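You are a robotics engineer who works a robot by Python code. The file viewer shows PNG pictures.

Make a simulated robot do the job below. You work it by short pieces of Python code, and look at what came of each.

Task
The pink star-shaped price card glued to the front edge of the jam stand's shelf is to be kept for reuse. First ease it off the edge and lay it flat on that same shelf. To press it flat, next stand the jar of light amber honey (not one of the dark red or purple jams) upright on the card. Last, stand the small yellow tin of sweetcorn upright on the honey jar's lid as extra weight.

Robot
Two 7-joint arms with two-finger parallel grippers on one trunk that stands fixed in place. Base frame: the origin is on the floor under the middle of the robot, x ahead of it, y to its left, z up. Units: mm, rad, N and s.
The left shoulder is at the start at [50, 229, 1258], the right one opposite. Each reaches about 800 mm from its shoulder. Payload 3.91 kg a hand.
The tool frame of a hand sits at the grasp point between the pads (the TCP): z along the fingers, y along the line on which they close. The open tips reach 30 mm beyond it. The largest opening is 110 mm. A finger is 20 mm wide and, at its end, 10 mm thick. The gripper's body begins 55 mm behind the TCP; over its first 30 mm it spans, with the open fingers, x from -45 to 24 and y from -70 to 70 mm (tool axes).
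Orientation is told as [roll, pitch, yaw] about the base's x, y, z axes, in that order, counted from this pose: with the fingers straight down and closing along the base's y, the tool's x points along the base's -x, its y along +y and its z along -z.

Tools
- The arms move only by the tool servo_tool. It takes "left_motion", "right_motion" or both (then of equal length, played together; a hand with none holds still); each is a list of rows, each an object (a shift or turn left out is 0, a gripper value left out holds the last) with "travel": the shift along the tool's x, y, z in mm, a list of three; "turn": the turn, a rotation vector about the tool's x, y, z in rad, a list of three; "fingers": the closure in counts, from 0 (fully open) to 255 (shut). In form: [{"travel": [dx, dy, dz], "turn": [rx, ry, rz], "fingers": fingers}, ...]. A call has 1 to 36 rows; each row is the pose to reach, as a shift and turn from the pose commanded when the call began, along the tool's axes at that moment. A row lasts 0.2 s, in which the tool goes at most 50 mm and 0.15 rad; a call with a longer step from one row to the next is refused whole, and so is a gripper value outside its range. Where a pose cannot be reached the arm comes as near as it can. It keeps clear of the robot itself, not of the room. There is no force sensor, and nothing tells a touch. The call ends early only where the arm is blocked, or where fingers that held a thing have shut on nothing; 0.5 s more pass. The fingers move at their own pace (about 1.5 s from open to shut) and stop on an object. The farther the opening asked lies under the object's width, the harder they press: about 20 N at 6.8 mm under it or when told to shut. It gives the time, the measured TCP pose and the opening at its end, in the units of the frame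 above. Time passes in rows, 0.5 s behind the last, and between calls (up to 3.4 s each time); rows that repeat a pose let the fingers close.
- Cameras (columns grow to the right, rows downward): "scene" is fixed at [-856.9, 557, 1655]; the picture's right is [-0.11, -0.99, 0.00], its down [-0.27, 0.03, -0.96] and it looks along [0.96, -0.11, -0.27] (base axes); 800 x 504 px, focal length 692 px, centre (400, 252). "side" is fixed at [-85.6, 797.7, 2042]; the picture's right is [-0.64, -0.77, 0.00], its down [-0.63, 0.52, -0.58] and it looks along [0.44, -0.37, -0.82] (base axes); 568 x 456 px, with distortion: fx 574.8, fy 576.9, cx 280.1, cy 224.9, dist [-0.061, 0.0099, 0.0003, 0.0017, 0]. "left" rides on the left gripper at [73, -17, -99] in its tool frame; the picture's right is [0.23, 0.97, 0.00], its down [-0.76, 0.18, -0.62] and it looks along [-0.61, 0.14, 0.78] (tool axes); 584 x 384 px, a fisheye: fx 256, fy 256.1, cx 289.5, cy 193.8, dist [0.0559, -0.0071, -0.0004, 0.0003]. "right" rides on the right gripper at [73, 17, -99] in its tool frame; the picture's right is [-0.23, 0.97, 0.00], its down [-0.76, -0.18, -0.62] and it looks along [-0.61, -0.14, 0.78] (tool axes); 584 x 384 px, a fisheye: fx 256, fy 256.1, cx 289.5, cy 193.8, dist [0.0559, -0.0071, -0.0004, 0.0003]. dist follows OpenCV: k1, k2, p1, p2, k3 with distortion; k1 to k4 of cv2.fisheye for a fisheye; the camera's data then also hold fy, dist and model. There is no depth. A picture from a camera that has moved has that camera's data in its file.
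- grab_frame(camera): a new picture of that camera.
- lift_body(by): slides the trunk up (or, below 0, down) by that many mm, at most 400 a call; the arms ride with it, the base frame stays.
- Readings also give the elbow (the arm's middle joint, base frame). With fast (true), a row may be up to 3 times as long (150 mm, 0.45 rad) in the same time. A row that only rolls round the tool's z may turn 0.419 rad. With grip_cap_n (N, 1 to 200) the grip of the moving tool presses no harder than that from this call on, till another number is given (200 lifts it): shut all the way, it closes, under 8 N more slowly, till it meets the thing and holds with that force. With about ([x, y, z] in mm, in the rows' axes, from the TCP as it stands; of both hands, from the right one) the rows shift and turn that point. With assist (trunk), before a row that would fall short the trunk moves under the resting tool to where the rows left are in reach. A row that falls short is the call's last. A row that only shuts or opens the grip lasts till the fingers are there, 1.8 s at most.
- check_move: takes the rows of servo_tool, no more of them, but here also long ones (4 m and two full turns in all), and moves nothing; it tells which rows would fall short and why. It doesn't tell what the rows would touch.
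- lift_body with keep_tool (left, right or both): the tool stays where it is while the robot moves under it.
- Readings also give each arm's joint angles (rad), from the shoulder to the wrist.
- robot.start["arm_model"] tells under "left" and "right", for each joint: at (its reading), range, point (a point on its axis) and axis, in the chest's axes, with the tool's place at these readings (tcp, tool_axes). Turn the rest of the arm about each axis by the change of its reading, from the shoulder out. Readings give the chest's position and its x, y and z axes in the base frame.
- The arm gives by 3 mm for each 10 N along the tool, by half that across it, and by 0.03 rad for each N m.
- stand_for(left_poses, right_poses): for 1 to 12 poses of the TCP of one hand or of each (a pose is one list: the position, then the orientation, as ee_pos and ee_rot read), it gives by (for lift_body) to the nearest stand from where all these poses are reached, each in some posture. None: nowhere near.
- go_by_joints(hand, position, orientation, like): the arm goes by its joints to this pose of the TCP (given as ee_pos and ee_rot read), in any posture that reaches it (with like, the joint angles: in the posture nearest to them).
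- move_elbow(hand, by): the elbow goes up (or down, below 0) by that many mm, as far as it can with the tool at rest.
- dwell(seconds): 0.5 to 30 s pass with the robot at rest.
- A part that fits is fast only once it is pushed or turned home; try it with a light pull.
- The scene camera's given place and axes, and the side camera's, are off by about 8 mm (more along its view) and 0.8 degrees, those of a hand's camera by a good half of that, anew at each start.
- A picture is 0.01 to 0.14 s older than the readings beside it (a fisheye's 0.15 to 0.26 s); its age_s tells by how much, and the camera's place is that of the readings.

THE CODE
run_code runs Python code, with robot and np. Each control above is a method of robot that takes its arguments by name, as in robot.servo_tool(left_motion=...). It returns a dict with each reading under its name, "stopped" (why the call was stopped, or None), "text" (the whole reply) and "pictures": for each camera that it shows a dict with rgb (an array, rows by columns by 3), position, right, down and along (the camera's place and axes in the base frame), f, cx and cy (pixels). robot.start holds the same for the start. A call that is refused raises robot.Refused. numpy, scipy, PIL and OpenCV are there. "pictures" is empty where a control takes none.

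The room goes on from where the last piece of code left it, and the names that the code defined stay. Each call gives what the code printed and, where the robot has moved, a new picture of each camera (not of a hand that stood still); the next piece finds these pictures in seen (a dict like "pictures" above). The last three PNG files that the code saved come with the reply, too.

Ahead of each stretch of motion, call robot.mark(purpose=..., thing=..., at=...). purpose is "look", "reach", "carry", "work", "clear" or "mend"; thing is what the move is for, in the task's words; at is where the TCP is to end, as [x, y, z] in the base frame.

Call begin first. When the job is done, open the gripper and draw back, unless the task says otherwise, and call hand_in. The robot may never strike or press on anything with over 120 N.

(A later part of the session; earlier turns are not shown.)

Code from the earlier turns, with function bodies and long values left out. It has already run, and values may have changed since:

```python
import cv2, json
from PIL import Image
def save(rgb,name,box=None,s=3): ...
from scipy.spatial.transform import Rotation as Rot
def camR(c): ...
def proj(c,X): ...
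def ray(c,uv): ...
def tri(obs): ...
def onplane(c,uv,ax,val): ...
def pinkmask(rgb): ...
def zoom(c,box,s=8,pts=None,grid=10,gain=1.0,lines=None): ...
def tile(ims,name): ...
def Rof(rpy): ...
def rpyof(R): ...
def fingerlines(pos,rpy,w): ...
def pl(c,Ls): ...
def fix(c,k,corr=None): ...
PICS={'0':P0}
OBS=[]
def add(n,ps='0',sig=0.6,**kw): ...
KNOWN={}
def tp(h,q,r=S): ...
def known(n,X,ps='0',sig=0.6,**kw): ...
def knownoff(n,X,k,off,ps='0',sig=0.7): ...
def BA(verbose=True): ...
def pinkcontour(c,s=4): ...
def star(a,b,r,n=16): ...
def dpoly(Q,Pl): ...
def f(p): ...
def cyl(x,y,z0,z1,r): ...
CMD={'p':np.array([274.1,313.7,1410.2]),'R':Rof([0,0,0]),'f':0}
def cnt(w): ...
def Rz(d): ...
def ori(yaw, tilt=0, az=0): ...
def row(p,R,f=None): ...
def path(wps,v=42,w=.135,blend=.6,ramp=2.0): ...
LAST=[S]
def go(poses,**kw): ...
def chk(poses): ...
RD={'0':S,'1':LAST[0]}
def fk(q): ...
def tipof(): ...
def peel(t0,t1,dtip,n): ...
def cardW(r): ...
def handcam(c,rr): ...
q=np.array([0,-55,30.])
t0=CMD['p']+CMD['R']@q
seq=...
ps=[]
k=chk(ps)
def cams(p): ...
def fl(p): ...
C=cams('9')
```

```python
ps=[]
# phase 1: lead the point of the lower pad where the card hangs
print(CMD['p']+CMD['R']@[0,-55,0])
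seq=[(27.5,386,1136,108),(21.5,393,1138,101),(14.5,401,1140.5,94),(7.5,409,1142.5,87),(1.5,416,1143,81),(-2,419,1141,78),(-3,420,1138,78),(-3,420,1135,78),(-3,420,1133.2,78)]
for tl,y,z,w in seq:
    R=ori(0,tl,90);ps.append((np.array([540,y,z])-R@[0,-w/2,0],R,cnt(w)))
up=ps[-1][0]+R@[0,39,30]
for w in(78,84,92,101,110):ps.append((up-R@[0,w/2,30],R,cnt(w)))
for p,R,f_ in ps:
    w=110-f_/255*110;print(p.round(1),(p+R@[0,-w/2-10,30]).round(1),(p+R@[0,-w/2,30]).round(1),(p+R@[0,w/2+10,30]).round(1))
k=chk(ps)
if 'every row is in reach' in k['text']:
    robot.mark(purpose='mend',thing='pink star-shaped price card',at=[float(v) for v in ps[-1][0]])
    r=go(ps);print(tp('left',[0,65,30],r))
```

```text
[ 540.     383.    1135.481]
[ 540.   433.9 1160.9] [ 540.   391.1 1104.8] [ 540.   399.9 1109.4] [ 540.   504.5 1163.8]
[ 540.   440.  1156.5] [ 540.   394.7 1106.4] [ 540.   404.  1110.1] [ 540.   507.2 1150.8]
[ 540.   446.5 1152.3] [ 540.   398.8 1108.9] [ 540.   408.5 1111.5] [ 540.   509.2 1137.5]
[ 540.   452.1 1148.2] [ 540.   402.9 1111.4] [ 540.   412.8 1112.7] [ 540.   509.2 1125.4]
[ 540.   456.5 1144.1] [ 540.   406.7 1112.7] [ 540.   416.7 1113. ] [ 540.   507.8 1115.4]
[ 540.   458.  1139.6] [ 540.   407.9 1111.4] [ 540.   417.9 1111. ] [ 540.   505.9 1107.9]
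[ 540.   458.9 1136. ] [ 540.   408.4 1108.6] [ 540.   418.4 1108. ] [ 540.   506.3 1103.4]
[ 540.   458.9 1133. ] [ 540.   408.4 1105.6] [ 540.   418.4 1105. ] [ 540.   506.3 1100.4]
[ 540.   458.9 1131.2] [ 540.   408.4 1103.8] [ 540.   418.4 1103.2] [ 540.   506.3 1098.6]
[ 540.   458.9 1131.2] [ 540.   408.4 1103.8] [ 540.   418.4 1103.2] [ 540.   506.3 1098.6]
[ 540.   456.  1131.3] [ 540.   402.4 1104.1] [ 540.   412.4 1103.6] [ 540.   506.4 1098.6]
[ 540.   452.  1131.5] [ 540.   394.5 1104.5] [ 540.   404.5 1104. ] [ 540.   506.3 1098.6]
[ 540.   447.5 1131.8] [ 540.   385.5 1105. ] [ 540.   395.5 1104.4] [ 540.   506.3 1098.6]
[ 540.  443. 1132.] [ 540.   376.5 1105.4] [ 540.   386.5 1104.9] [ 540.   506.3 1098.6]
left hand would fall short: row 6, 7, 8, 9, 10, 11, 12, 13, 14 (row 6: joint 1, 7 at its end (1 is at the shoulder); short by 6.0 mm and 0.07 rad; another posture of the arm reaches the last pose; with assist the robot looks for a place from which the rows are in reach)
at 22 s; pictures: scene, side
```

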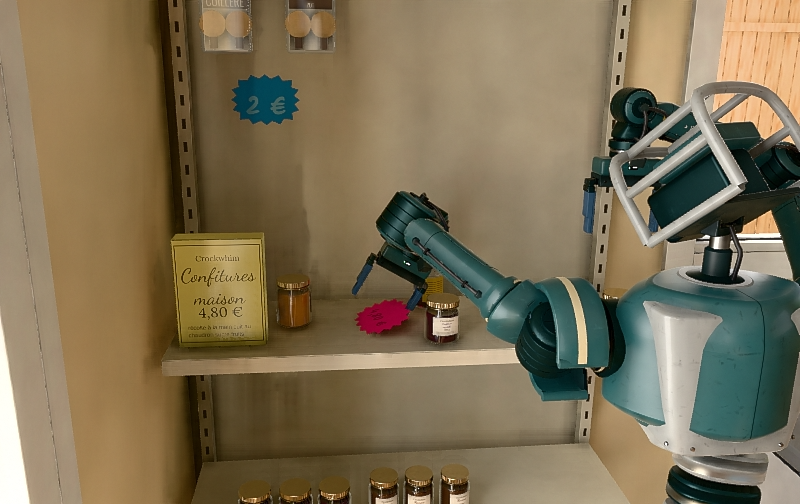

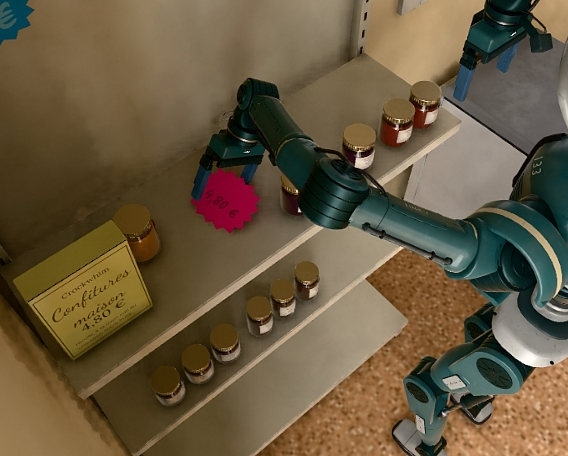

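```python
ps=[]
for (tl,y,z,w),yw in zip(seq,[1,4,7,10,13,15,16,16,16]):
    R=ori(yw,tl,90+yw);ps.append((np.array([540,y,z])-R@[0,-w/2,0],R,cnt(w)))
up=ps[-1][0]+R@[0,39,30]
for w in(78,84,92,101,110):ps.append((up-R@[0,w/2,30],R,cnt(w)))
print([round(Rot.from_matrix(a[1].T@b[1]).magnitude(),3) for a,b in zip(ps,ps[1:])])
k=chk(ps)
if 'every row is in reach' in k['text']:
    robot.mark(purpose='mend',thing='pink star-shaped price card',at=[float(v) for v in ps[-1][0]])
    r=go(ps);print(tp('left',[0,65,30],r))
```

```text
[0.117, 0.133, 0.133, 0.117, 0.07, 0.025, 0.0, 0.0, 0.0, 0.0, 0.0, 0.0, 0.0]
every row is in reach
time_s: 25.6
left_ee_pos: [532.1, 443.2, 1134.9]
left_ee_rot: [-0.043, 0.0, 0.28]
left_width: 110.1
left_joint angles: [-1.037, 2.239, 0.845, 1.147, -1.115, 1.436, -2.765]
left_elbow: [232.5, 463.5, 1350.6]
right_ee_pos: [286.8, 31.6, 1388.2]
right_ee_rot: [0.001, 0.0, -0.002]
right_width: 110.1
right_joint angles: [2.293, 0.126, -1.304, 1.492, -0.838, 1.904, -1.545]
right_elbow: [277.7, -248.2, 1468.5]
left joints allow a turn about the tool's z of: [0.175, -5.934]
trunk travel left (down, up): [-478.0, 25.0]
chest position: [-0.6, 0.8, 1259.5]
chest axes: [[1.0, 0.0, 0.0002], [0.0, 1.0, 0.0], [-0.0002, 0.0, 1.0]]
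rows 14 err [-1.569  1.121  2.904] [0.009 0.003 0.001]
[ 514.51   504.371 1102.134]
at 26 s; pictures: scene, left, side
```

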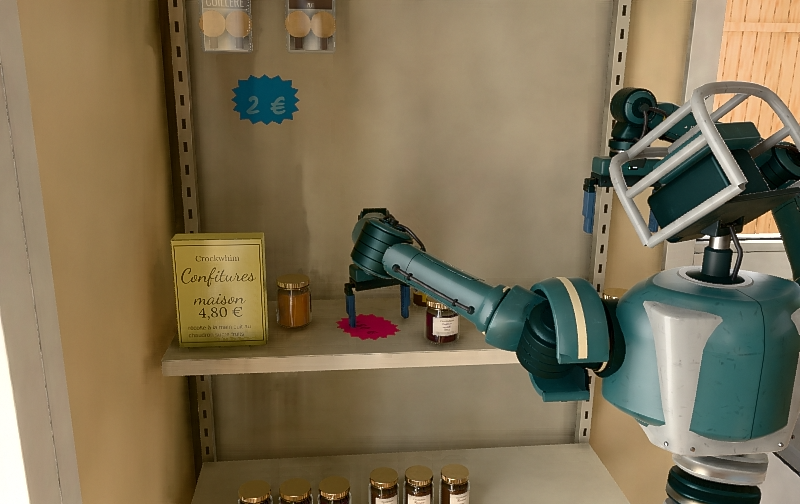

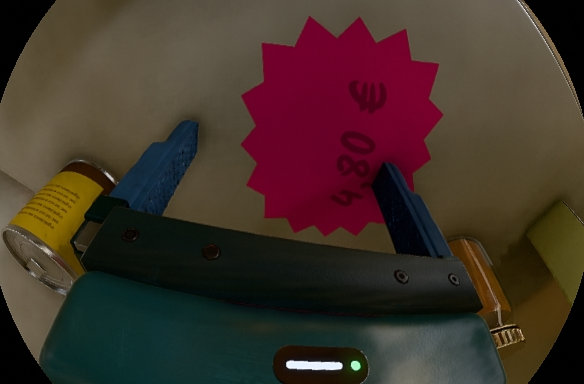

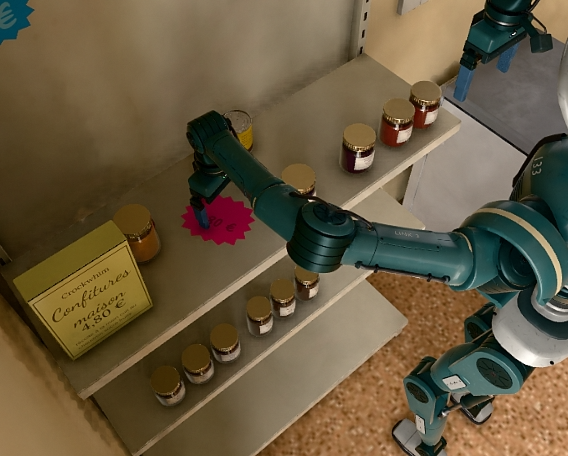

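```python
PICS['10']=dict(seen);RD['10']=LAST[0]
for p in RD:PICS[p]=dict(PICS[p]);PICS[p]['left']=handcam(PICS[p]['left'],RD[p])
C=cams('10');ZS=1099
TM=cyl(646.6,319.7,ZS,1176,34);HM=cyl(554,626,1187,1197,34.5)+cyl(554,626,ZS,1175,36.5)
tile([zoom(C['left'],(230,5,455,245),4,gain=2.5,lines=pl(C['left'],fl('10'))),zoom(C['left'],(0,145,130,305),6,gain=2,lines=pl(C['left'],TM))],'a.png')
tile([zoom(C['scene'],(328,285,418,350),10,gain=1.6,lines=pl(C['scene'],fl('10'))),zoom(C['side'],(172,175,262,255),10,gain=1.6,lines=pl(C['side'],fl('10')))],'b.png')
tile([zoom(cams(p)['left'],(340,20,584,235),4,gain=2.5,lines=pl(cams(p)['left'],HM)) for p in '78'],'c.png')
```

```text
at 26 s; pictures: a.png, b.png, c.png
```

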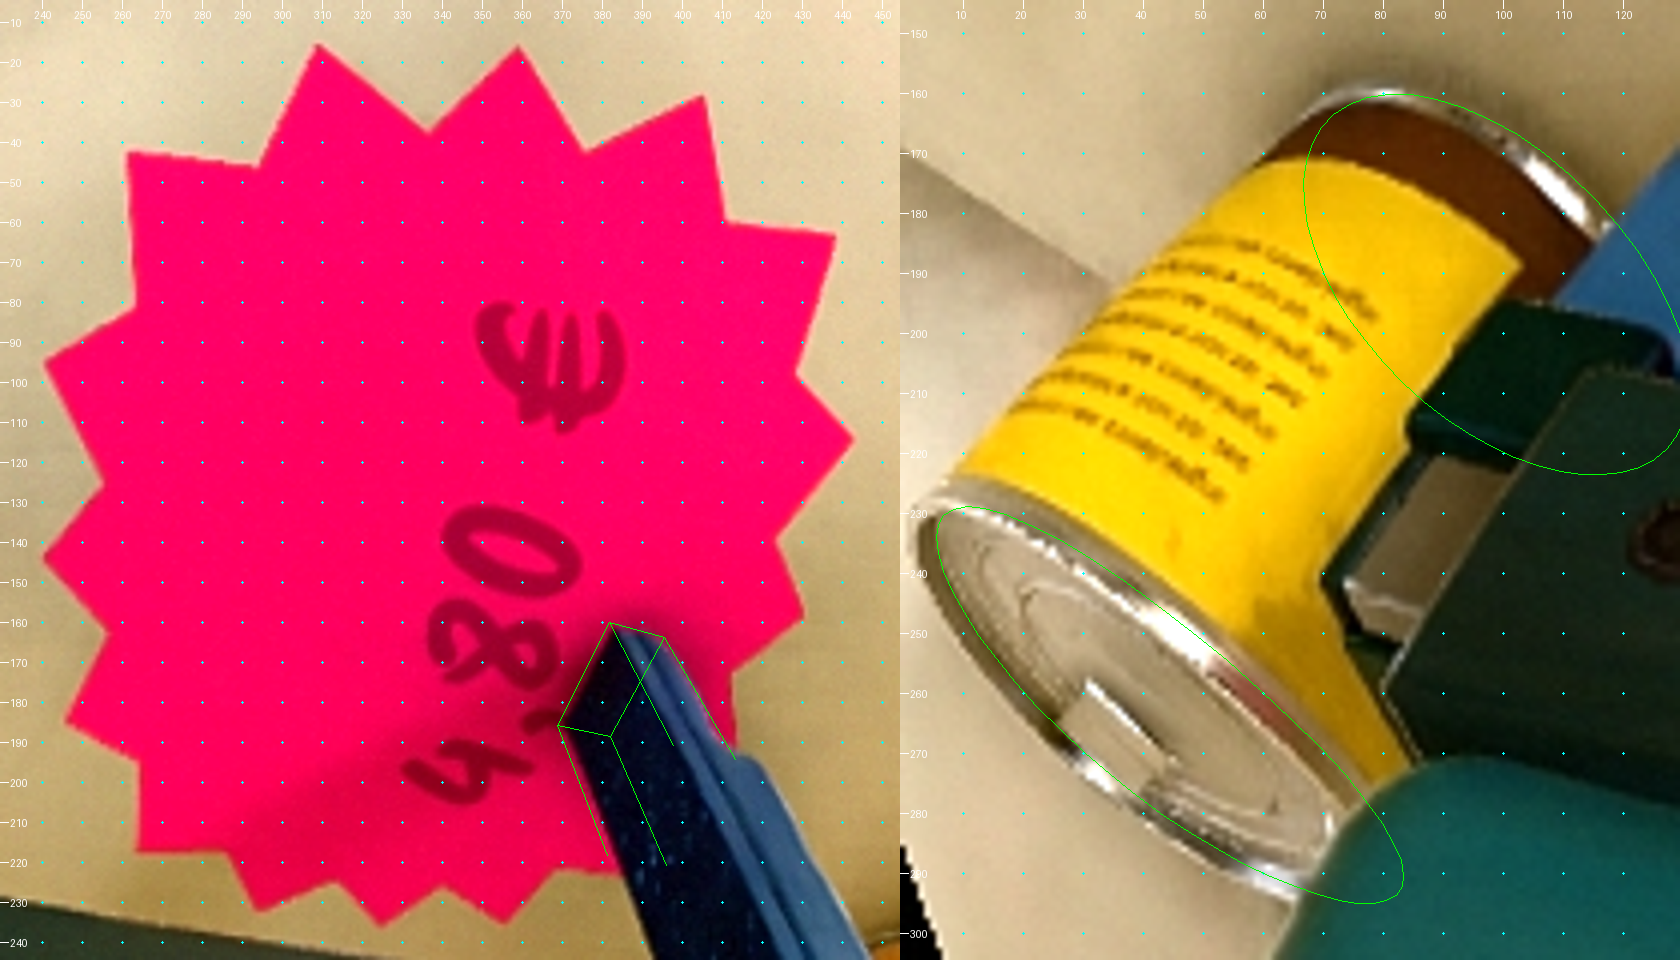

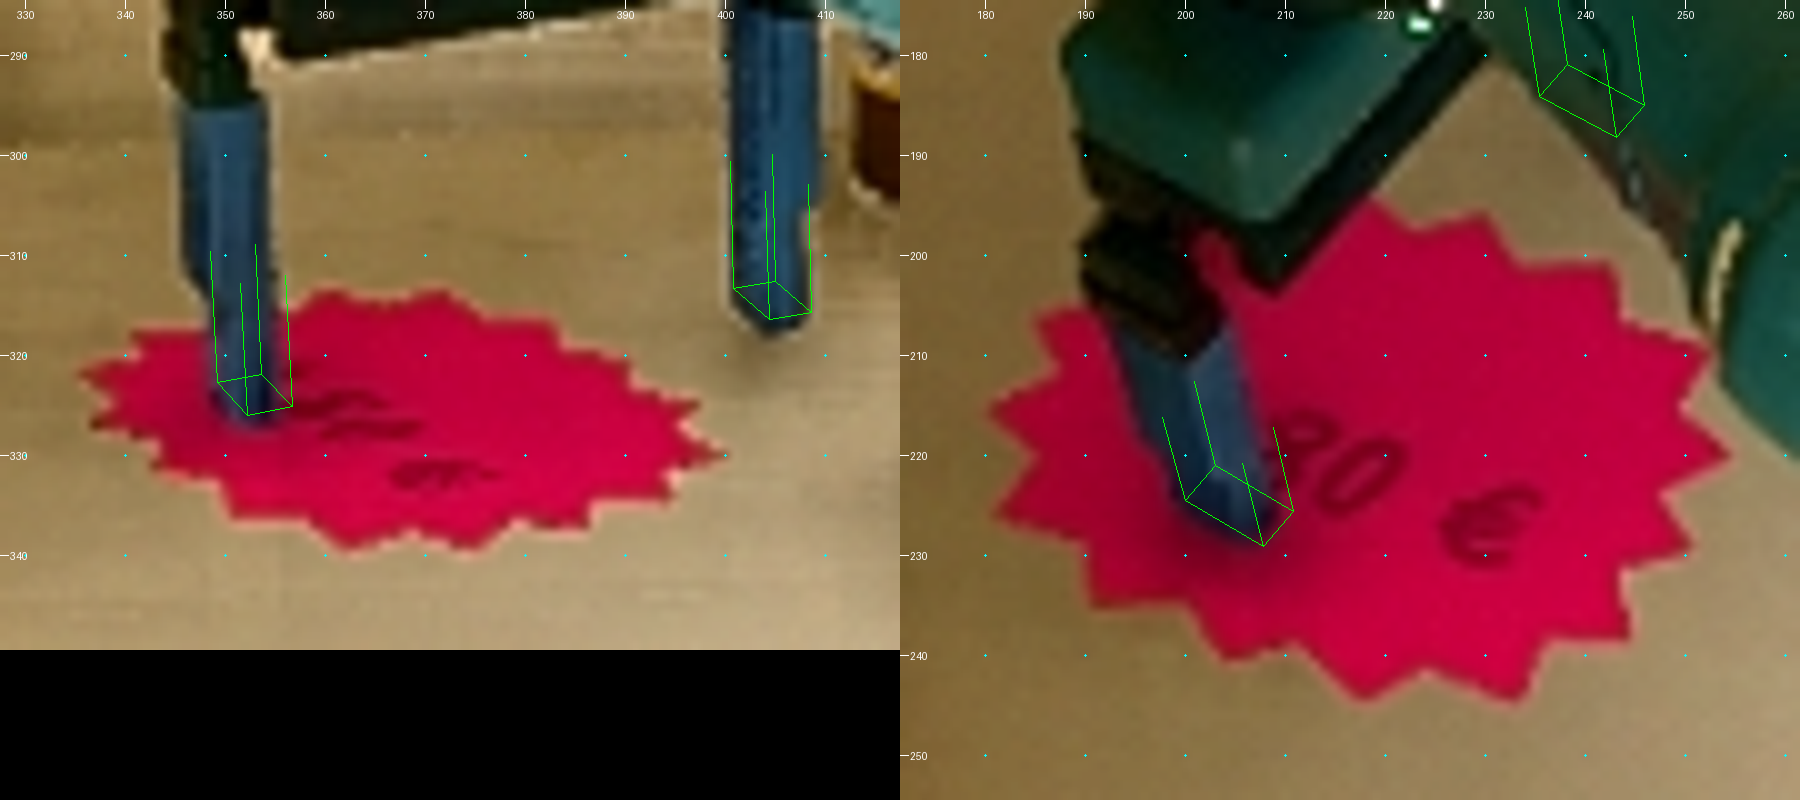

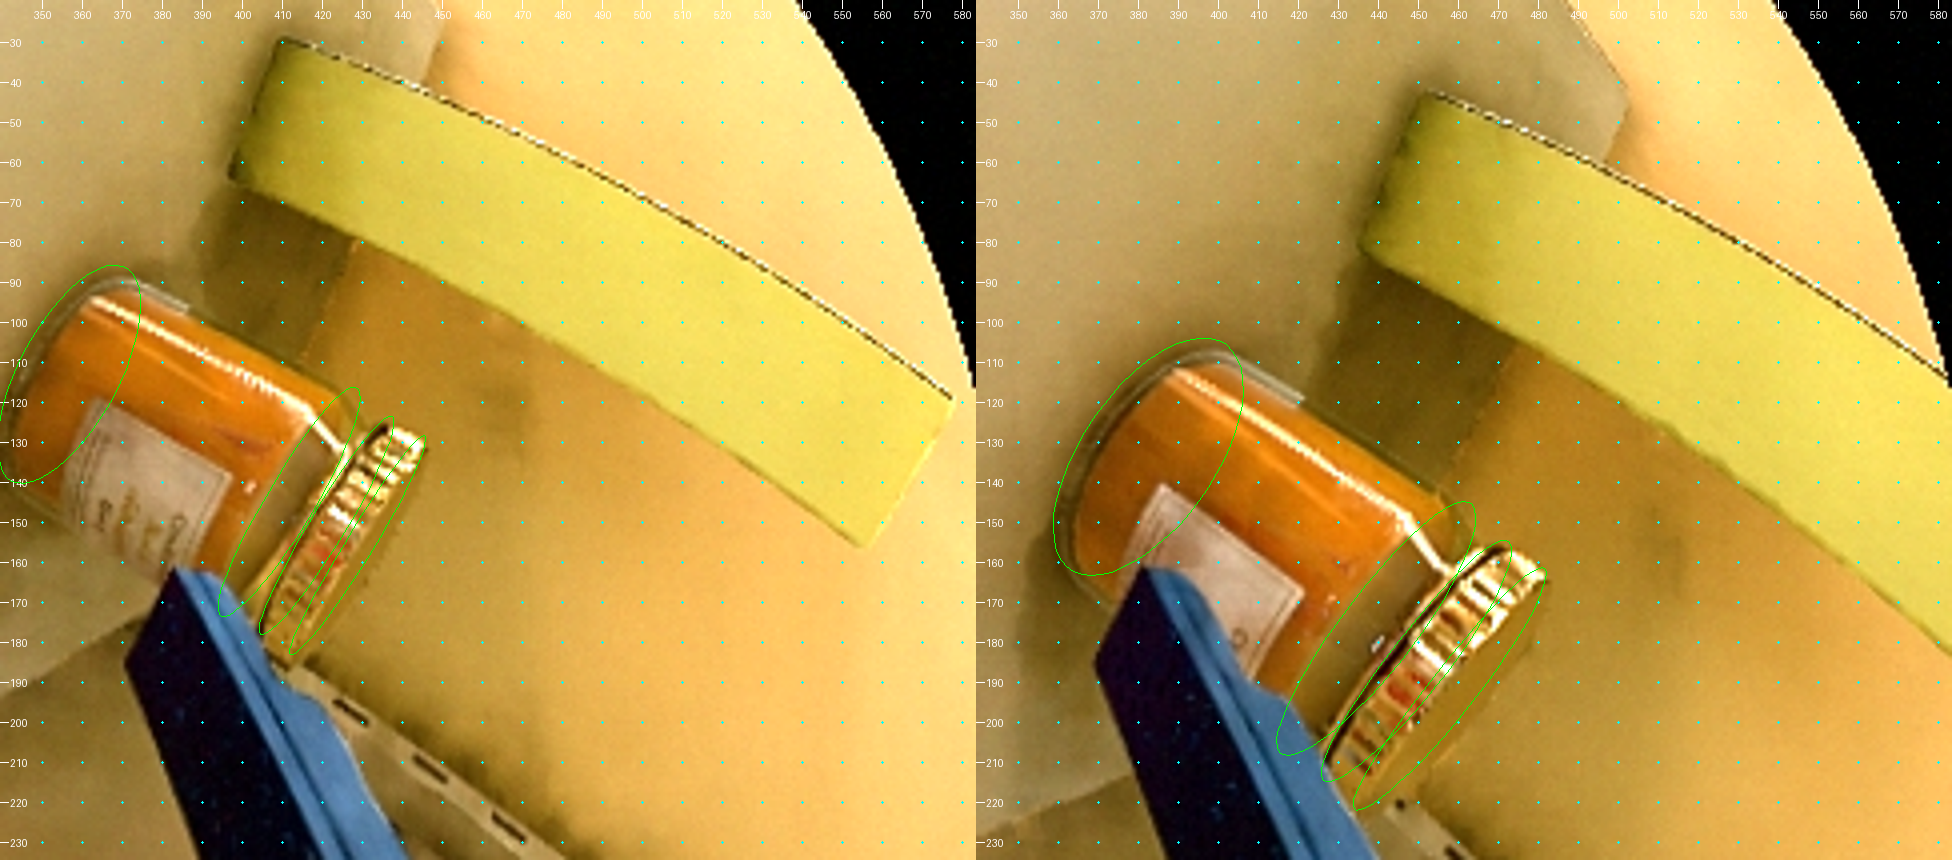

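```python
L10={0:(240,143.5),1:(240.3,95),2:(261,42),3:(308.7,14.7),4:(359,15.5),5:(405.3,27.7),6:(438.3,63),7:(443,114),8:(430.5,158.5),12:(324.7,236.3),13:(294,232.5),14:(263.5,217.5),15:(245.5,184.7),11:(355.5,235.5)}
S10={0:(242.7,200.5),1:(252.7,209.3),2:(254.7,220),3:(251,229.7),4:(244.7,238.7),5:(233.5,245.2),6:(218,245),7:(204,240.7),8:(190.3,235.2),15:(230,195.5)}
C10={0:(390.5,320.5),1:(398,325),2:(400.5,330),3:(395,334.3),4:(386.5,337.5),5:(375,339.7),6:(362,339.7),7:(350.5,336.3),8:(342,331.5),15:(383,316.5)}
for i in L10:add('c%02d'%i,'10',sig=.8,**{k:d[i] for k,d in(('left',L10),('side',S10),('scene',C10)) if i in d}) if i in S10 else None
add('sgBR','6',1,left=(393,18.5));add('sgBRb','6',1,left=(379.3,55.5));add('sgTR','6',1,left=(576.7,112));add('sgTRb','6',1,left=(553,154.7))
add('sgBR','7',1,left=(409,28.3));add('sgBRb','7',1,left=(396.7,63.5));add('sgTR','7',1,left=(578,119));add('sgTRb','7',1,left=(555.5,156.5))
add('sgBR','8',1,left=(451.5,41.7));add('sgBRb','8',1,left=(435,81.7))
for p,qq,offs in(('10',[0,60,30],{'scene':(-.5,1.3),'side':(-.7,.2)}),('10',[0,-60,30],{'scene':(-.2,1.4)}),('9',[0,60,30],{'scene':(-.7,1.1),'side':(-.5,.6)}),('7',[0,60,30],{'scene':(-.7,1.1),'side':(-.3,.5)})):
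    Xp=tp('left',qq,RD[p]);n='k'+p+str(qq[1]);KNOWN[n]=Xp
    for k,o in offs.items():OBS.append((n,p,k,proj(fix(PICS[p][k],k),Xp)[0]+o,.5))
X=BA()
ctr=(X['c00']+X['c08']+X['c15']+X['c07'])/4;print('card centre',ctr)
```

```text
cost 369.8493489378109 291 123
scene [-5.436  1.53  -5.274] [ 0.106 -0.304  0.737]
side [-1.349  6.555 -3.587] [ 0.09   0.227 -0.293]
left [0.473 0.217 1.55 ] [ 0.267  0.273 -0.042]
right [ 1.79  -1.573 -5.263] [ 0.008 -0.315 -0.229]
A [ 444.1  -51.8 1182.1] [2.3 1.8 2.9]
B [ 445.2   34.5 1181.3] [1.9 1.1 2.5]
J1 [441.9 280.7 782.7] [1.8 1.2 1.8]
J2 [442.5 360.5 782.8] [1.8 1.1 1.8]
J3 [442.4 436.3 782.8] [1.8 1.1 1.8]
J4 [443.4 543.2 764.5] [1.9 1.1 1.9]
J5 [443.7 626.5 764.5] [1.9 1.2 1.9]
J6 [444.5 711.9 764.4] [1.9 1.3 1.9]
c00 [ 543.1  413.6 1099. ] [1.7 0.6 2.5]
c01 [ 516.3  401.6 1097.7] [1.1 0.6 2.4]
c02 [ 485.8  399.1 1097.3] [0.7 0.6 2.6]
c03 [ 462.7  413.2 1097.3] [0.6 0.5 2.5]
c04 [ 449.6  434.1 1095.7] [0.7 0.7 2.7]
c05 [ 440.2  457.7 1094. ] [0.8 1.  2.9]
c06 [ 444.   482.7 1098.5] [0.7 0.8 1.3]
c07 [ 464.1  505.2 1099.5] [0.7 1.2 1.6]
c08 [ 490.7  521.4 1098.5] [0.8 1.3 1.6]
c15 [ 568.   428.3 1100.7] [2.5 0.7 2.9]
card [ 380.   389.4 1081.7] [1.6 1.1 2. ]
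honey [ 553.9  622.7 1198.9] [1.8 0.9 1.5]
jam [ 440.5  320.5 1184.7] [1.2 0.8 1.2]
s1L [ 378.7  864.9 1099.1] [2.  1.4 1.5]
s1R [ 376.8 -122.5 1098.8] [2.  2.3 2. ]
s2L [382.3 865.3 676.9] [2.8 2.6 5.5]
s2R [ 379.2 -123.2  676.8] [3.2 3.6 5.8]
s3R [ 321.4 -122.9  149.3] [ 4.7  7.  18.7]
sgBL [ 434.5  842.4 1100.5] [2.  1.2 1.7]
sgBR [ 436.4  676.3 1100. ] [0.9 1.2 1. ]
sgBRb [ 484.2  675.4 1101.2] [ 1.5 19.6  8.8]
sgTL [ 434.4  842.2 1316. ] [1.7 1.2 1.2]
sgTR [ 436.5  674.8 1315.9] [1.  1.  0.9]
sgTRb [ 484.2  674.3 1316.4] [0.9 1.2 1. ]
tin [ 646.   318.4 1178.4] [3.  1.5 2.2]
  res ('J6', '0', 'left') [0.857 0.726]
  res ('s1L', '0', 'left') [ 2.727 -0.286]
  res ('sgBR', '0', 'scene') [-1.231 -0.974]
  res ('sgBL', '0', 'left') [-1.355 -0.909]
  res ('c00', '10', 'side') [-11.723  -3.502]
  res ('c01', '10', 'side') [-9.232 -7.036]
  res ('c02', '10', 'side') [-1.102 -9.199]
  res ('c03', '10', 'side') [ 4.233 -8.218]
  res ('c04', '10', 'side') [ 6.442 -7.179]
  res ('c04', '10', 'scene') [-0.756  1.516]
  res ('c05', '10', 'side') [11.283 -3.801]
  res ('c05', '10', 'scene') [-0.389  2.276]
  res ('c06', '10', 'side') [15.407  0.741]
  res ('c07', '10', 'side') [14.029  4.396]
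  res ('c08', '10', 'side') [13.175  5.997]
  res ('c15', '10', 'side') [-11.894  -2.579]
  res ('k1060', '10', 'side') [0.053 0.913]
card centre [ 516.477  467.125 1099.417]
at 26 s; pictures: none, as the robot has not moved
```

```python
OBS[:]=[o for o in OBS if not(o[0][0]=='c' and o[0][1].isdigit())]
S10={(i+1)%16:v for i,v in S10.items()}
for i in L10:
    d={k:d[i] for k,d in(('left',L10),('side',S10),('scene',C10)) if i in d}
    if len(d)>1:add('c%02d'%i,'10',sig=.8,**d)
X=BA()
ctr=(X['c00']+X['c08']+X['c15']+X['c07'])/4;print('card centre',ctr)
def box(x,y,z,n=7):
    g=np.array(np.meshgrid(np.linspace(*x,n),np.linspace(*y,n),np.linspace(*z,n))).reshape(3,-1).T;return g
def handpts(w):
    P=[box((-24,24),(-62,62),(-125,-55),11),box((-45,24),(-70,70),(-85,-55),11),box((55,112),(-45,8),(-142,-85)),box((-45,45),(-45,45),(-235,-135))]
    Fg=[box((-10,10),(s*w/2,s*(w/2+10)),(0,30),5) for s in(1,-1)]+[box((-10,10),(s*w/2,s*(w/2+15)),(-55,0),5) for s in(1,-1)]
    return np.vstack(P),np.vstack(Fg)
def dbox(P,lo,hi):return np.linalg.norm(np.maximum(0,np.maximum(np.array(lo)-P,P-np.array(hi))),axis=1).min()
def dcyl(P,x,y,r,z0,z1):return np.hypot(np.maximum(0,np.hypot(P[:,0]-x,P[:,1]-y)-r),np.maximum(0,np.maximum(P[:,2]-z1,z0-P[:,2]))).min()
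OB={'honey':(555,623,36.5,1099,1199),'jam':(440,321,36,1099,1185),'tin':(646,318,35,1099,1179)}
def clear(ps):
    for p,R,f_ in ps:
        Bd,Fg=handpts(110-f_/255*110);Bd=Bd@R.T+p;Fg=Fg@R.T+p;A=np.vstack([Bd,Fg])
        print(np.round(p),'sign %.0f wall %.0f shelf %.0f'%(dbox(A,(434,674,1099),(485,845,1317)),697-A[:,0].max(),A[:,2].min()-1100),' '.join('%s %.0f/%.0f'%(k,dcyl(Bd,*v),dcyl(Fg,*v)) for k,v in OB.items()))
for az in(45,55,65):
  for tl in(35,45,55):
    print(az,tl,end=' ');clear([(np.array([555,623,1162])-ori(az,tl,az)@[0,0,10],ori(az,tl,az),cnt(100))])
```

```text
cost 45.65189260263509 289 123
scene [-4.14   0.568 -5.869] [ 0.134 -0.25   0.717]
side [-3.987  4.58  -3.615] [ 0.249  0.084 -0.314]
left [-0.317  0.671  1.172] [0.162 0.092 0.015]
right [ 1.495 -1.237 -5.412] [-0.096 -0.427 -0.177]
A [ 444.4  -51.5 1181.5] [2.3 1.8 2.9]
B [ 445.2   35.  1181. ] [1.9 1.1 2.4]
J1 [439.7 281.6 783.9] [1.7 1.1 1.8]
J2 [440.3 361.3 784. ] [1.7 1.1 1.8]
J3 [440.2 437.  784. ] [1.7 1.1 1.8]
J4 [441.  543.8 766. ] [1.7 1.1 1.8]
J5 [441.3 627.1 766. ] [1.7 1.2 1.8]
J6 [442.1 712.5 766. ] [1.7 1.2 1.8]
c00 [ 544.3  413.4 1098.6] [1.5 0.5 2.3]
c01 [ 516.4  401.4 1099.3] [1.  0.5 2.1]
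c02 [ 485.8  398.8 1099.9] [0.7 0.5 1.8]
c03 [ 462.8  412.5 1099.9] [0.6 0.5 1.6]
c04 [ 450.   432.9 1098.9] [0.6 0.5 1.4]
c05 [ 440.9  455.7 1098.5] [0.6 0.6 1.3]
c06 [ 443.6  482.4 1098.3] [0.6 0.7 1.2]
c07 [ 463.7  505.6 1098.6] [0.6 0.8 1.2]
c08 [ 490.1  521.2 1098.5] [0.7 1.  1.2]
c15 [ 571.1  428.6 1098.1] [2.3 0.7 2.7]
card [ 378.9  389.9 1082.3] [1.6 1.1 2. ]
honey [ 552.3  623.2 1199.6] [1.7 0.9 1.5]
jam [ 439.6  320.9 1185.1] [1.2 0.8 1.2]
s1L [ 378.   865.3 1099.4] [2.  1.4 1.4]
s1R [ 376.8 -121.7 1099. ] [2.  2.3 2. ]
s2L [379.8 865.9 678.6] [2.7 2.6 5.5]
s2R [ 378.2 -121.5  678.5] [3.2 3.6 5.8]
s3R [ 318.6 -122.5  145.8] [ 4.8  7.2 19.3]
sgBL [ 433.5  842.7 1101.1] [2.  1.2 1.8]
sgBR [ 435.5  676.7 1100. ] [0.8 1.2 0.9]
sgBRb [ 483.5  675.4 1101.3] [ 1.4 19.7  8.7]
sgTL [ 433.6  842.5 1316.9] [1.6 1.1 1.2]
sgTR [ 435.6  675.2 1316.6] [1.  1.  0.9]
sgTRb [ 483.4  674.6 1317. ] [0.9 1.1 1. ]
tin [ 643.5  319.4 1179.1] [2.8 1.4 2.1]
  res ('J6', '0', 'left') [0.829 0.829]
  res ('s1L', '0', 'left') [2.27  0.014]
  res ('sgBR', '0', 'scene') [-1.341 -0.661]
  res ('sgBL', '0', 'left') [-1.69  -0.646]
card centre [ 517.294  467.216 1098.411]
45 35 [ 551.  619. 1170.] sign 16 wall 86 shelf 40 honey 14/14 jam 115/224 tin 195/207
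45 45 [ 550.  618. 1169.] sign 16 wall 85 shelf 41 honey 13/14 jam 103/216 tin 188/203
45 55 [ 549.  617. 1168.] sign 21 wall 84 shelf 25 honey 14/14 jam 101/209 tin 184/199
55 35 [ 552.  618. 1170.] sign 17 wall 82 shelf 40 honey 14/14 jam 109/234 tin 174/206
55 45 [ 551.  617. 1169.] sign 22 wall 81 shelf 41 honey 13/14 jam 95/225 tin 170/201
55 55 [ 550.  616. 1168.] sign 22 wall 80 shelf 25 honey 14/14 jam 93/219 tin 170/196
65 35 [ 553.  618. 1170.] sign 23 wall 79 shelf 40 honey 14/14 jam 114/243 tin 148/209
65 45 [ 552.  617. 1169.] sign 25 wall 79 shelf 41 honey 13/14 jam 100/235 tin 140/202
65 55 [ 552.  616. 1168.] sign 25 wall 78 shelf 25 honey 14/14 jam 98/229 tin 138/197
at 26 s; pictures: none, as the robot has not moved
```

```python
RH=ori(55,45,55);GH=np.array([555,623,1160])-RH@[0,0,12];PRE=GH-RH@[0,0,65]
ps=path([(CMD['p']+[0,0,32],ori(18,2,55)),((520,520,1225),ori(45,33,55),cnt(104)),(PRE,RH,cnt(100))],v=36,blend=.5)
clear(ps);k=chk(ps+[(GH,RH,cnt(100))])
```

```text
[ 534.  442. 1140.] sign 163 wall 101 shelf 7 honey 62/77 jam 42/80 tin 56/67
[ 533.  445. 1160.] sign 163 wall 101 shelf 28 honey 65/77 jam 55/82 tin 65/68
[ 531.  456. 1175.] sign 152 wall 102 shelf 40 honey 68/71 jam 59/89 tin 83/76
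[ 529.  469. 1185.] sign 139 wall 105 shelf 49 honey 74/61 jam 57/99 tin 100/87
[ 527.  483. 1196.] sign 127 wall 107 shelf 58 honey 83/53 jam 55/111 tin 115/101
[ 524.  496. 1206.] sign 115 wall 110 shelf 69 honey 95/46 jam 54/123 tin 126/114
[ 522.  510. 1216.] sign 102 wall 113 shelf 79 honey 106/42 jam 55/136 tin 135/129
[ 521.  527. 1222.] sign 86 wall 115 shelf 86 honey 109/34 jam 57/150 tin 145/147
[ 522.  552. 1219.] sign 63 wall 111 shelf 87 honey 96/23 jam 65/167 tin 158/167
[ 523.  572. 1216.] sign 44 wall 109 shelf 86 honey 83/20 jam 70/182 tin 170/181
[ 524.  578. 1214.] sign 38 wall 108 shelf 86 honey 79/20 jam 71/188 tin 170/186
every row is in reach
at 26 s; pictures: scene, side
```

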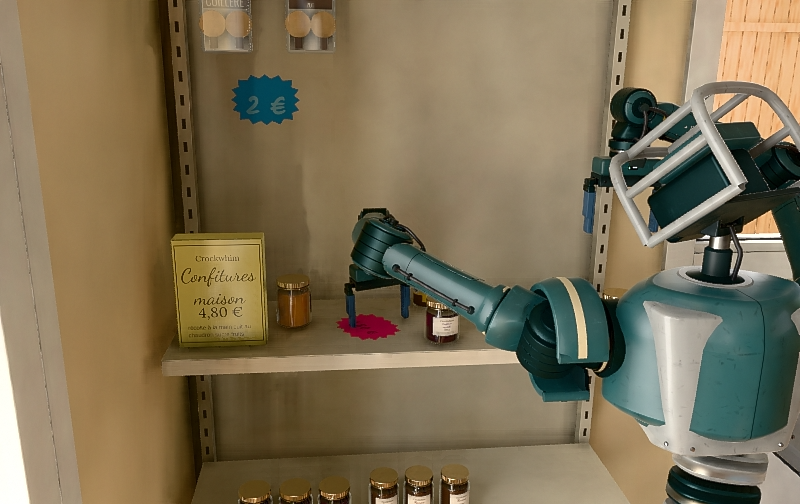

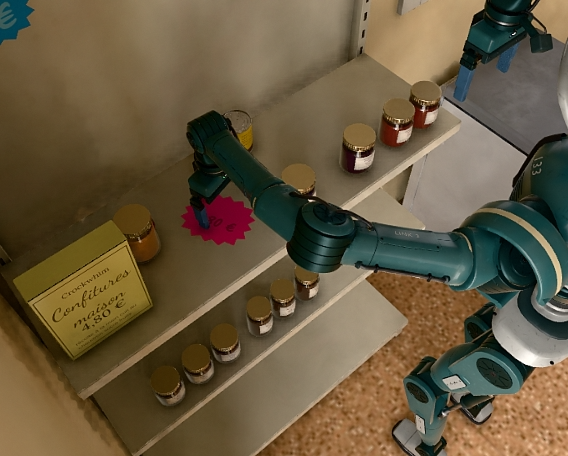

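```python
robot.mark(purpose='reach',thing='jar of light amber honey',at=[float(v) for v in GH])
r=go(ps)
```

```text
time_s: 28.3
left_ee_pos: [523.8, 577.9, 1215.4]
left_ee_rot: [0.0, -0.781, 0.959]
left_width: 101.8
left_joint angles: [-0.602, 2.046, 0.518, 1.501, -1.929, 1.189, -1.824]
left_elbow: [147.4, 498.3, 1371.3]
right_ee_pos: [287.1, 31.5, 1388.2]
right_ee_rot: [0.001, 0.0, -0.002]
right_width: 110.1
right_joint angles: [2.293, 0.126, -1.304, 1.492, -0.838, 1.904, -1.545]
right_elbow: [277.7, -248.2, 1468.5]
left joints allow a turn about the tool's z of: [1.222, -4.887]
trunk travel left (down, up): [-478.0, 25.0]
chest position: [-0.4, 0.7, 1259.6]
chest axes: [[1.0, 0.0, -0.0001], [0.0, 1.0, 0.0001], [0.0001, -0.0001, 1.0]]
rows 11 err [ 0.03  -0.499  0.953] [-0.004  0.003 -0.001]
at 28 s; pictures: scene, left, side
```

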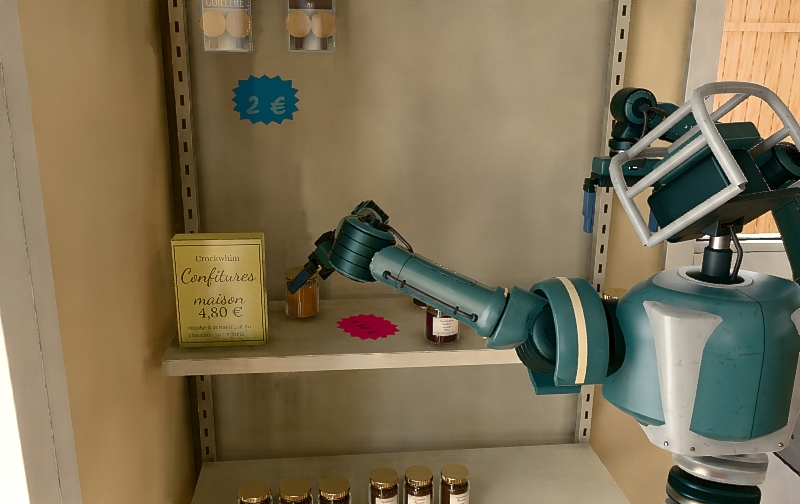

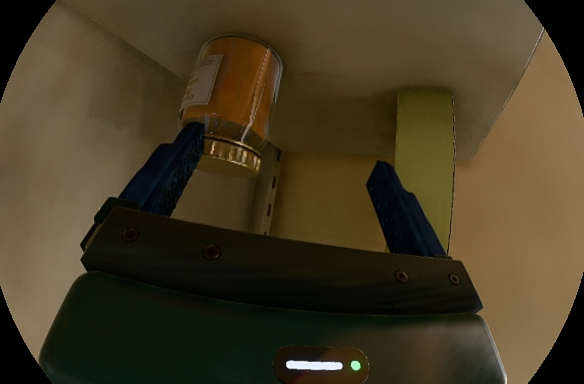

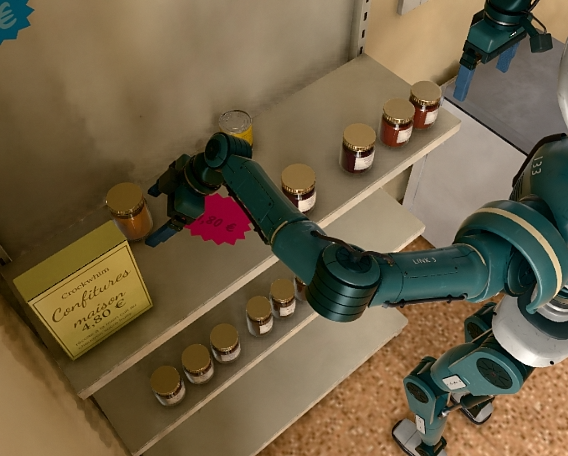

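```python
def keep(p,pics=None):
    RD[p]=LAST[0];PICS[p]=dict(pics or seen);PICS[p]['left']=handcam(PICS[p]['left'],RD[p]);return cams(p)
C=keep('11')
fresh={k:robot.grab_frame(camera=k)['pictures'][k] for k in('scene','side','left')}
for k in fresh:print(k,(np.abs(cv2.GaussianBlur(fresh[k]['rgb'].astype(np.float32)-seen[k]['rgb'],(5,5),0)).max(2)>15).sum())
C=keep('11',fresh)
h=onplane(C['side'],(123,195.5),2,1199.5);print(h)
def honeym(x,y,z=1099.5):return cyl(x,y,z+90,z+100,34.5)+cyl(x,y,z,z+78,36.5)
HM=honeym(h[0],h[1])
tile([zoom(C['left'],(165,20,305,190),6,gain=3,lines=pl(C['left'],HM)),zoom(C['left'],(165,20,305,190),6,gain=3)],'a.png')
tile([zoom(C['scene'],(275,255,335,330),12,lines=pl(C['scene'],HM),gain=2),zoom(C['side'],(95,172,170,252),12,lines=pl(C['side'],HM),gain=2)],'b.png')
d=[np.clip(np.abs(fresh[k]['rgb'].astype(float)-PICS['10'][k]['rgb'])*4,0,255) for k in('scene','side')]
tile([Image.fromarray(a.astype(np.uint8)) for a in d],'c.png')
```

```text
scene 0
side 0
left 305
[ 608.553  608.259 1199.5  ]
at 28 s; pictures: a.png, b.png, c.png
```

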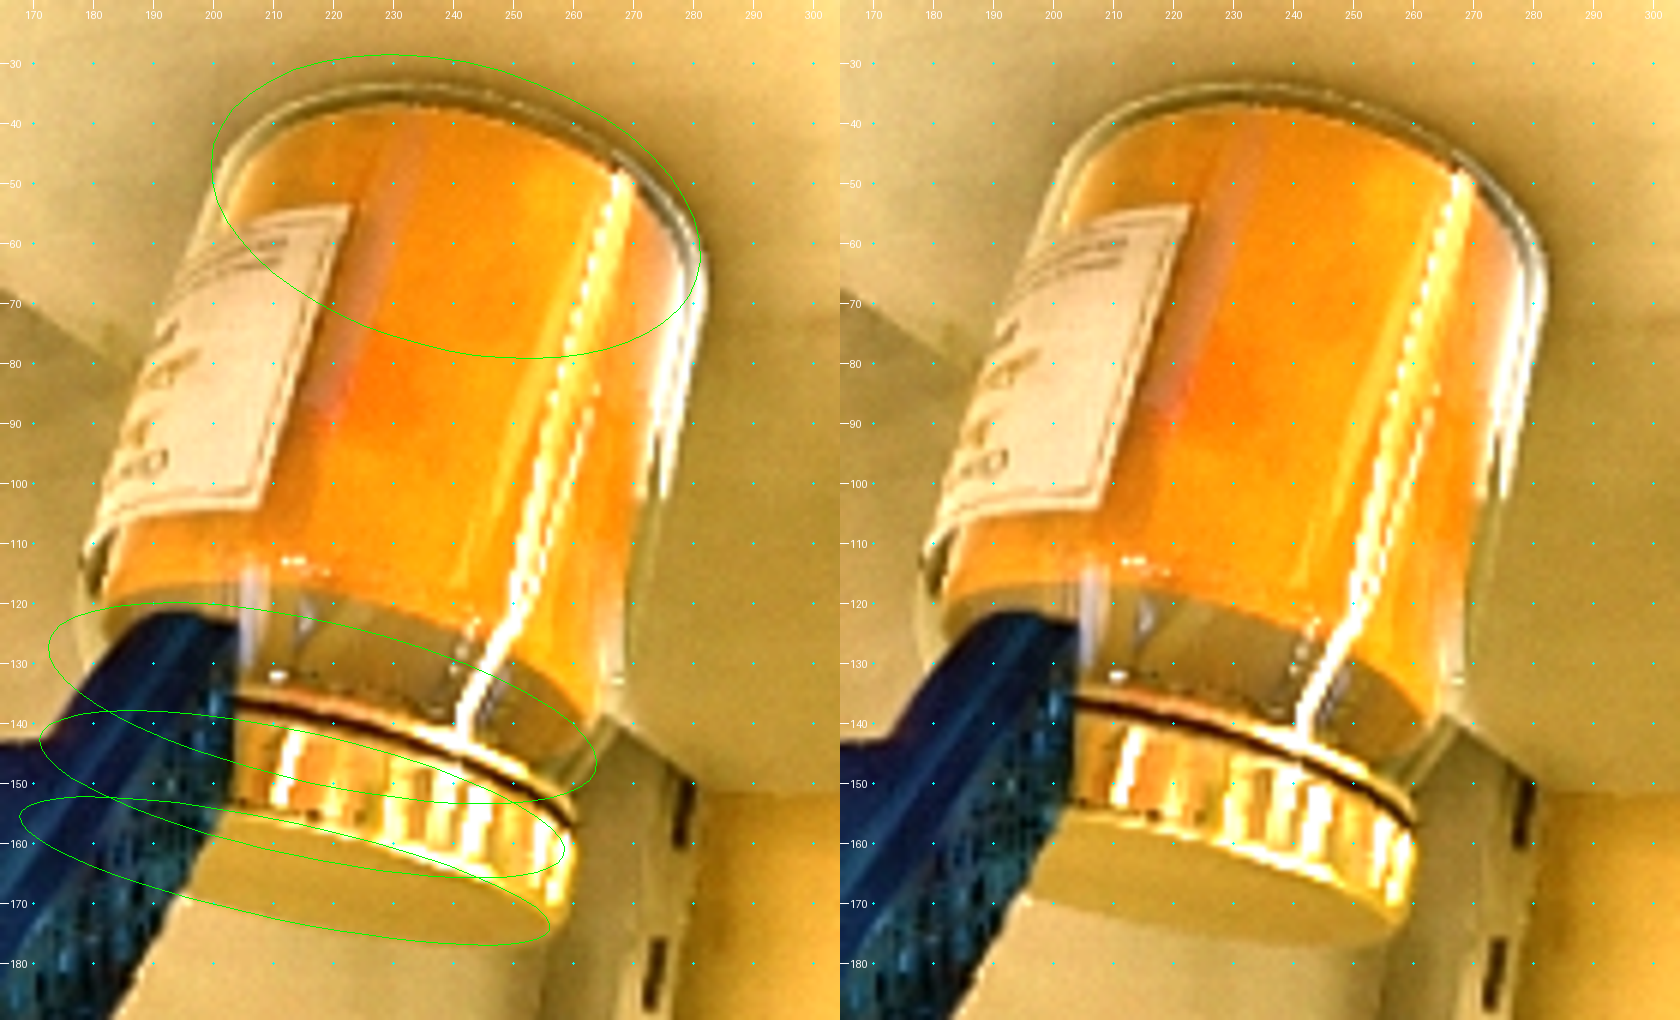

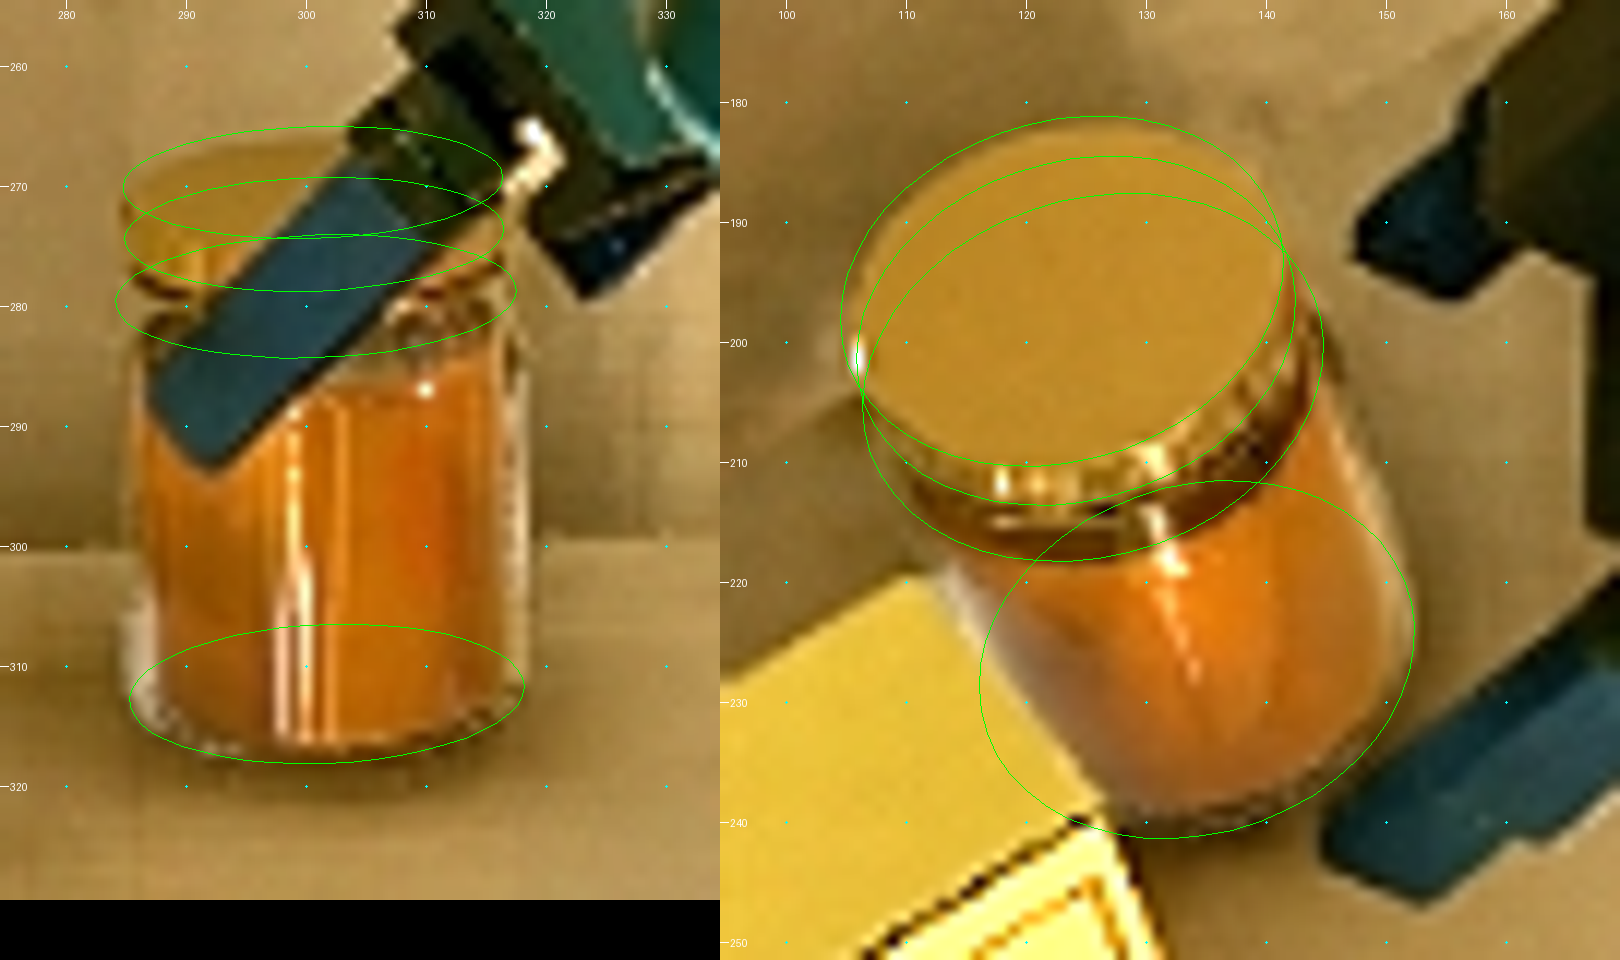

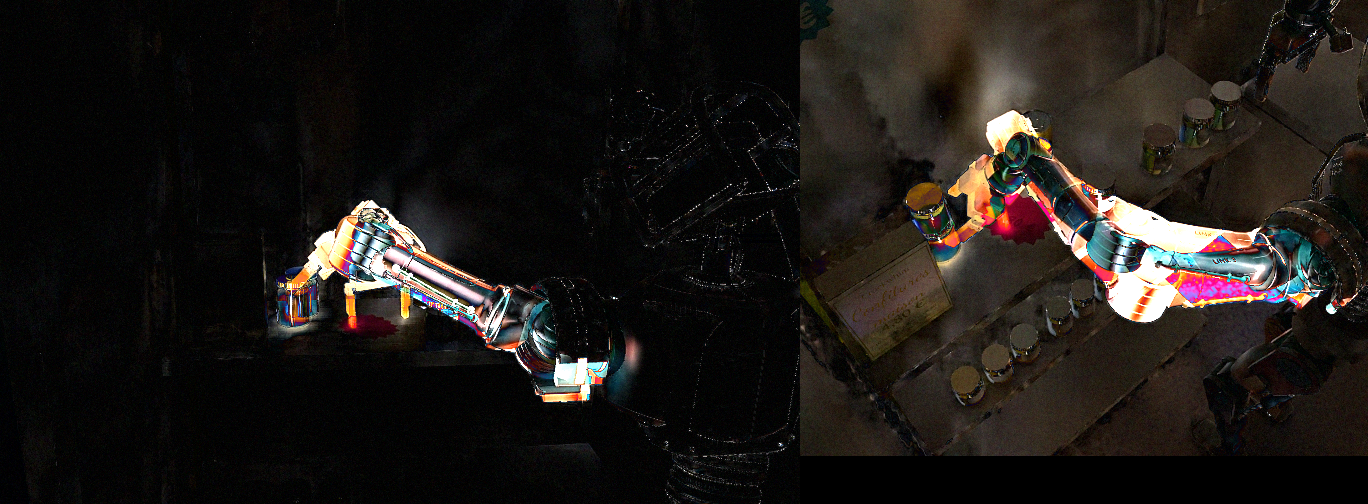

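```python
OB['honey']=(607,610,36.5,1099,1200)
RH=ori(33,45,33);GH=np.array([607,610,1160])-RH@[0,0,12]
ps=path([(GH-RH@[0,0,62],ori(36,45,36),cnt(104)),(GH,RH,cnt(100))],v=26,w=.12,blend=.5)
clear(ps);k=chk(ps)
ok=all(min(dcyl(a@R.T+p,*OB['honey']) for a in handpts(110-f_/255*110))>9 for p,R,f_ in ps)
if ok and 'every row is in reach' in k['text']:
    robot.mark(purpose='reach',thing='jar of light amber honey',at=[float(v) for v in GH])
    r=go(ps)
```

```text
[ 527.  579. 1214.] sign 38 wall 105 shelf 86 honey 91/8 jam 72/188 tin 172/185
[ 536.  579. 1214.] sign 41 wall 97 shelf 86 honey 88/8 jam 77/188 tin 172/182
[ 548.  580. 1213.] sign 47 wall 86 shelf 85 honey 83/11 jam 84/190 tin 170/179
[ 561.  582. 1210.] sign 49 wall 76 shelf 82 honey 75/15 jam 92/192 tin 169/176
[ 573.  588. 1200.] sign 51 wall 65 shelf 71 honey 57/15 jam 98/199 tin 167/176
[ 587.  597. 1184.] sign 51 wall 53 shelf 56 honey 35/14 jam 106/210 tin 168/177
[ 597.  603. 1172.] sign 50 wall 44 shelf 44 honey 19/14 jam 114/219 tin 168/179
[ 600.  605. 1168.] sign 50 wall 41 shelf 40 honey 13/14 jam 117/222 tin 169/180
every row is in reach
at 28 s; pictures: scene, side
```

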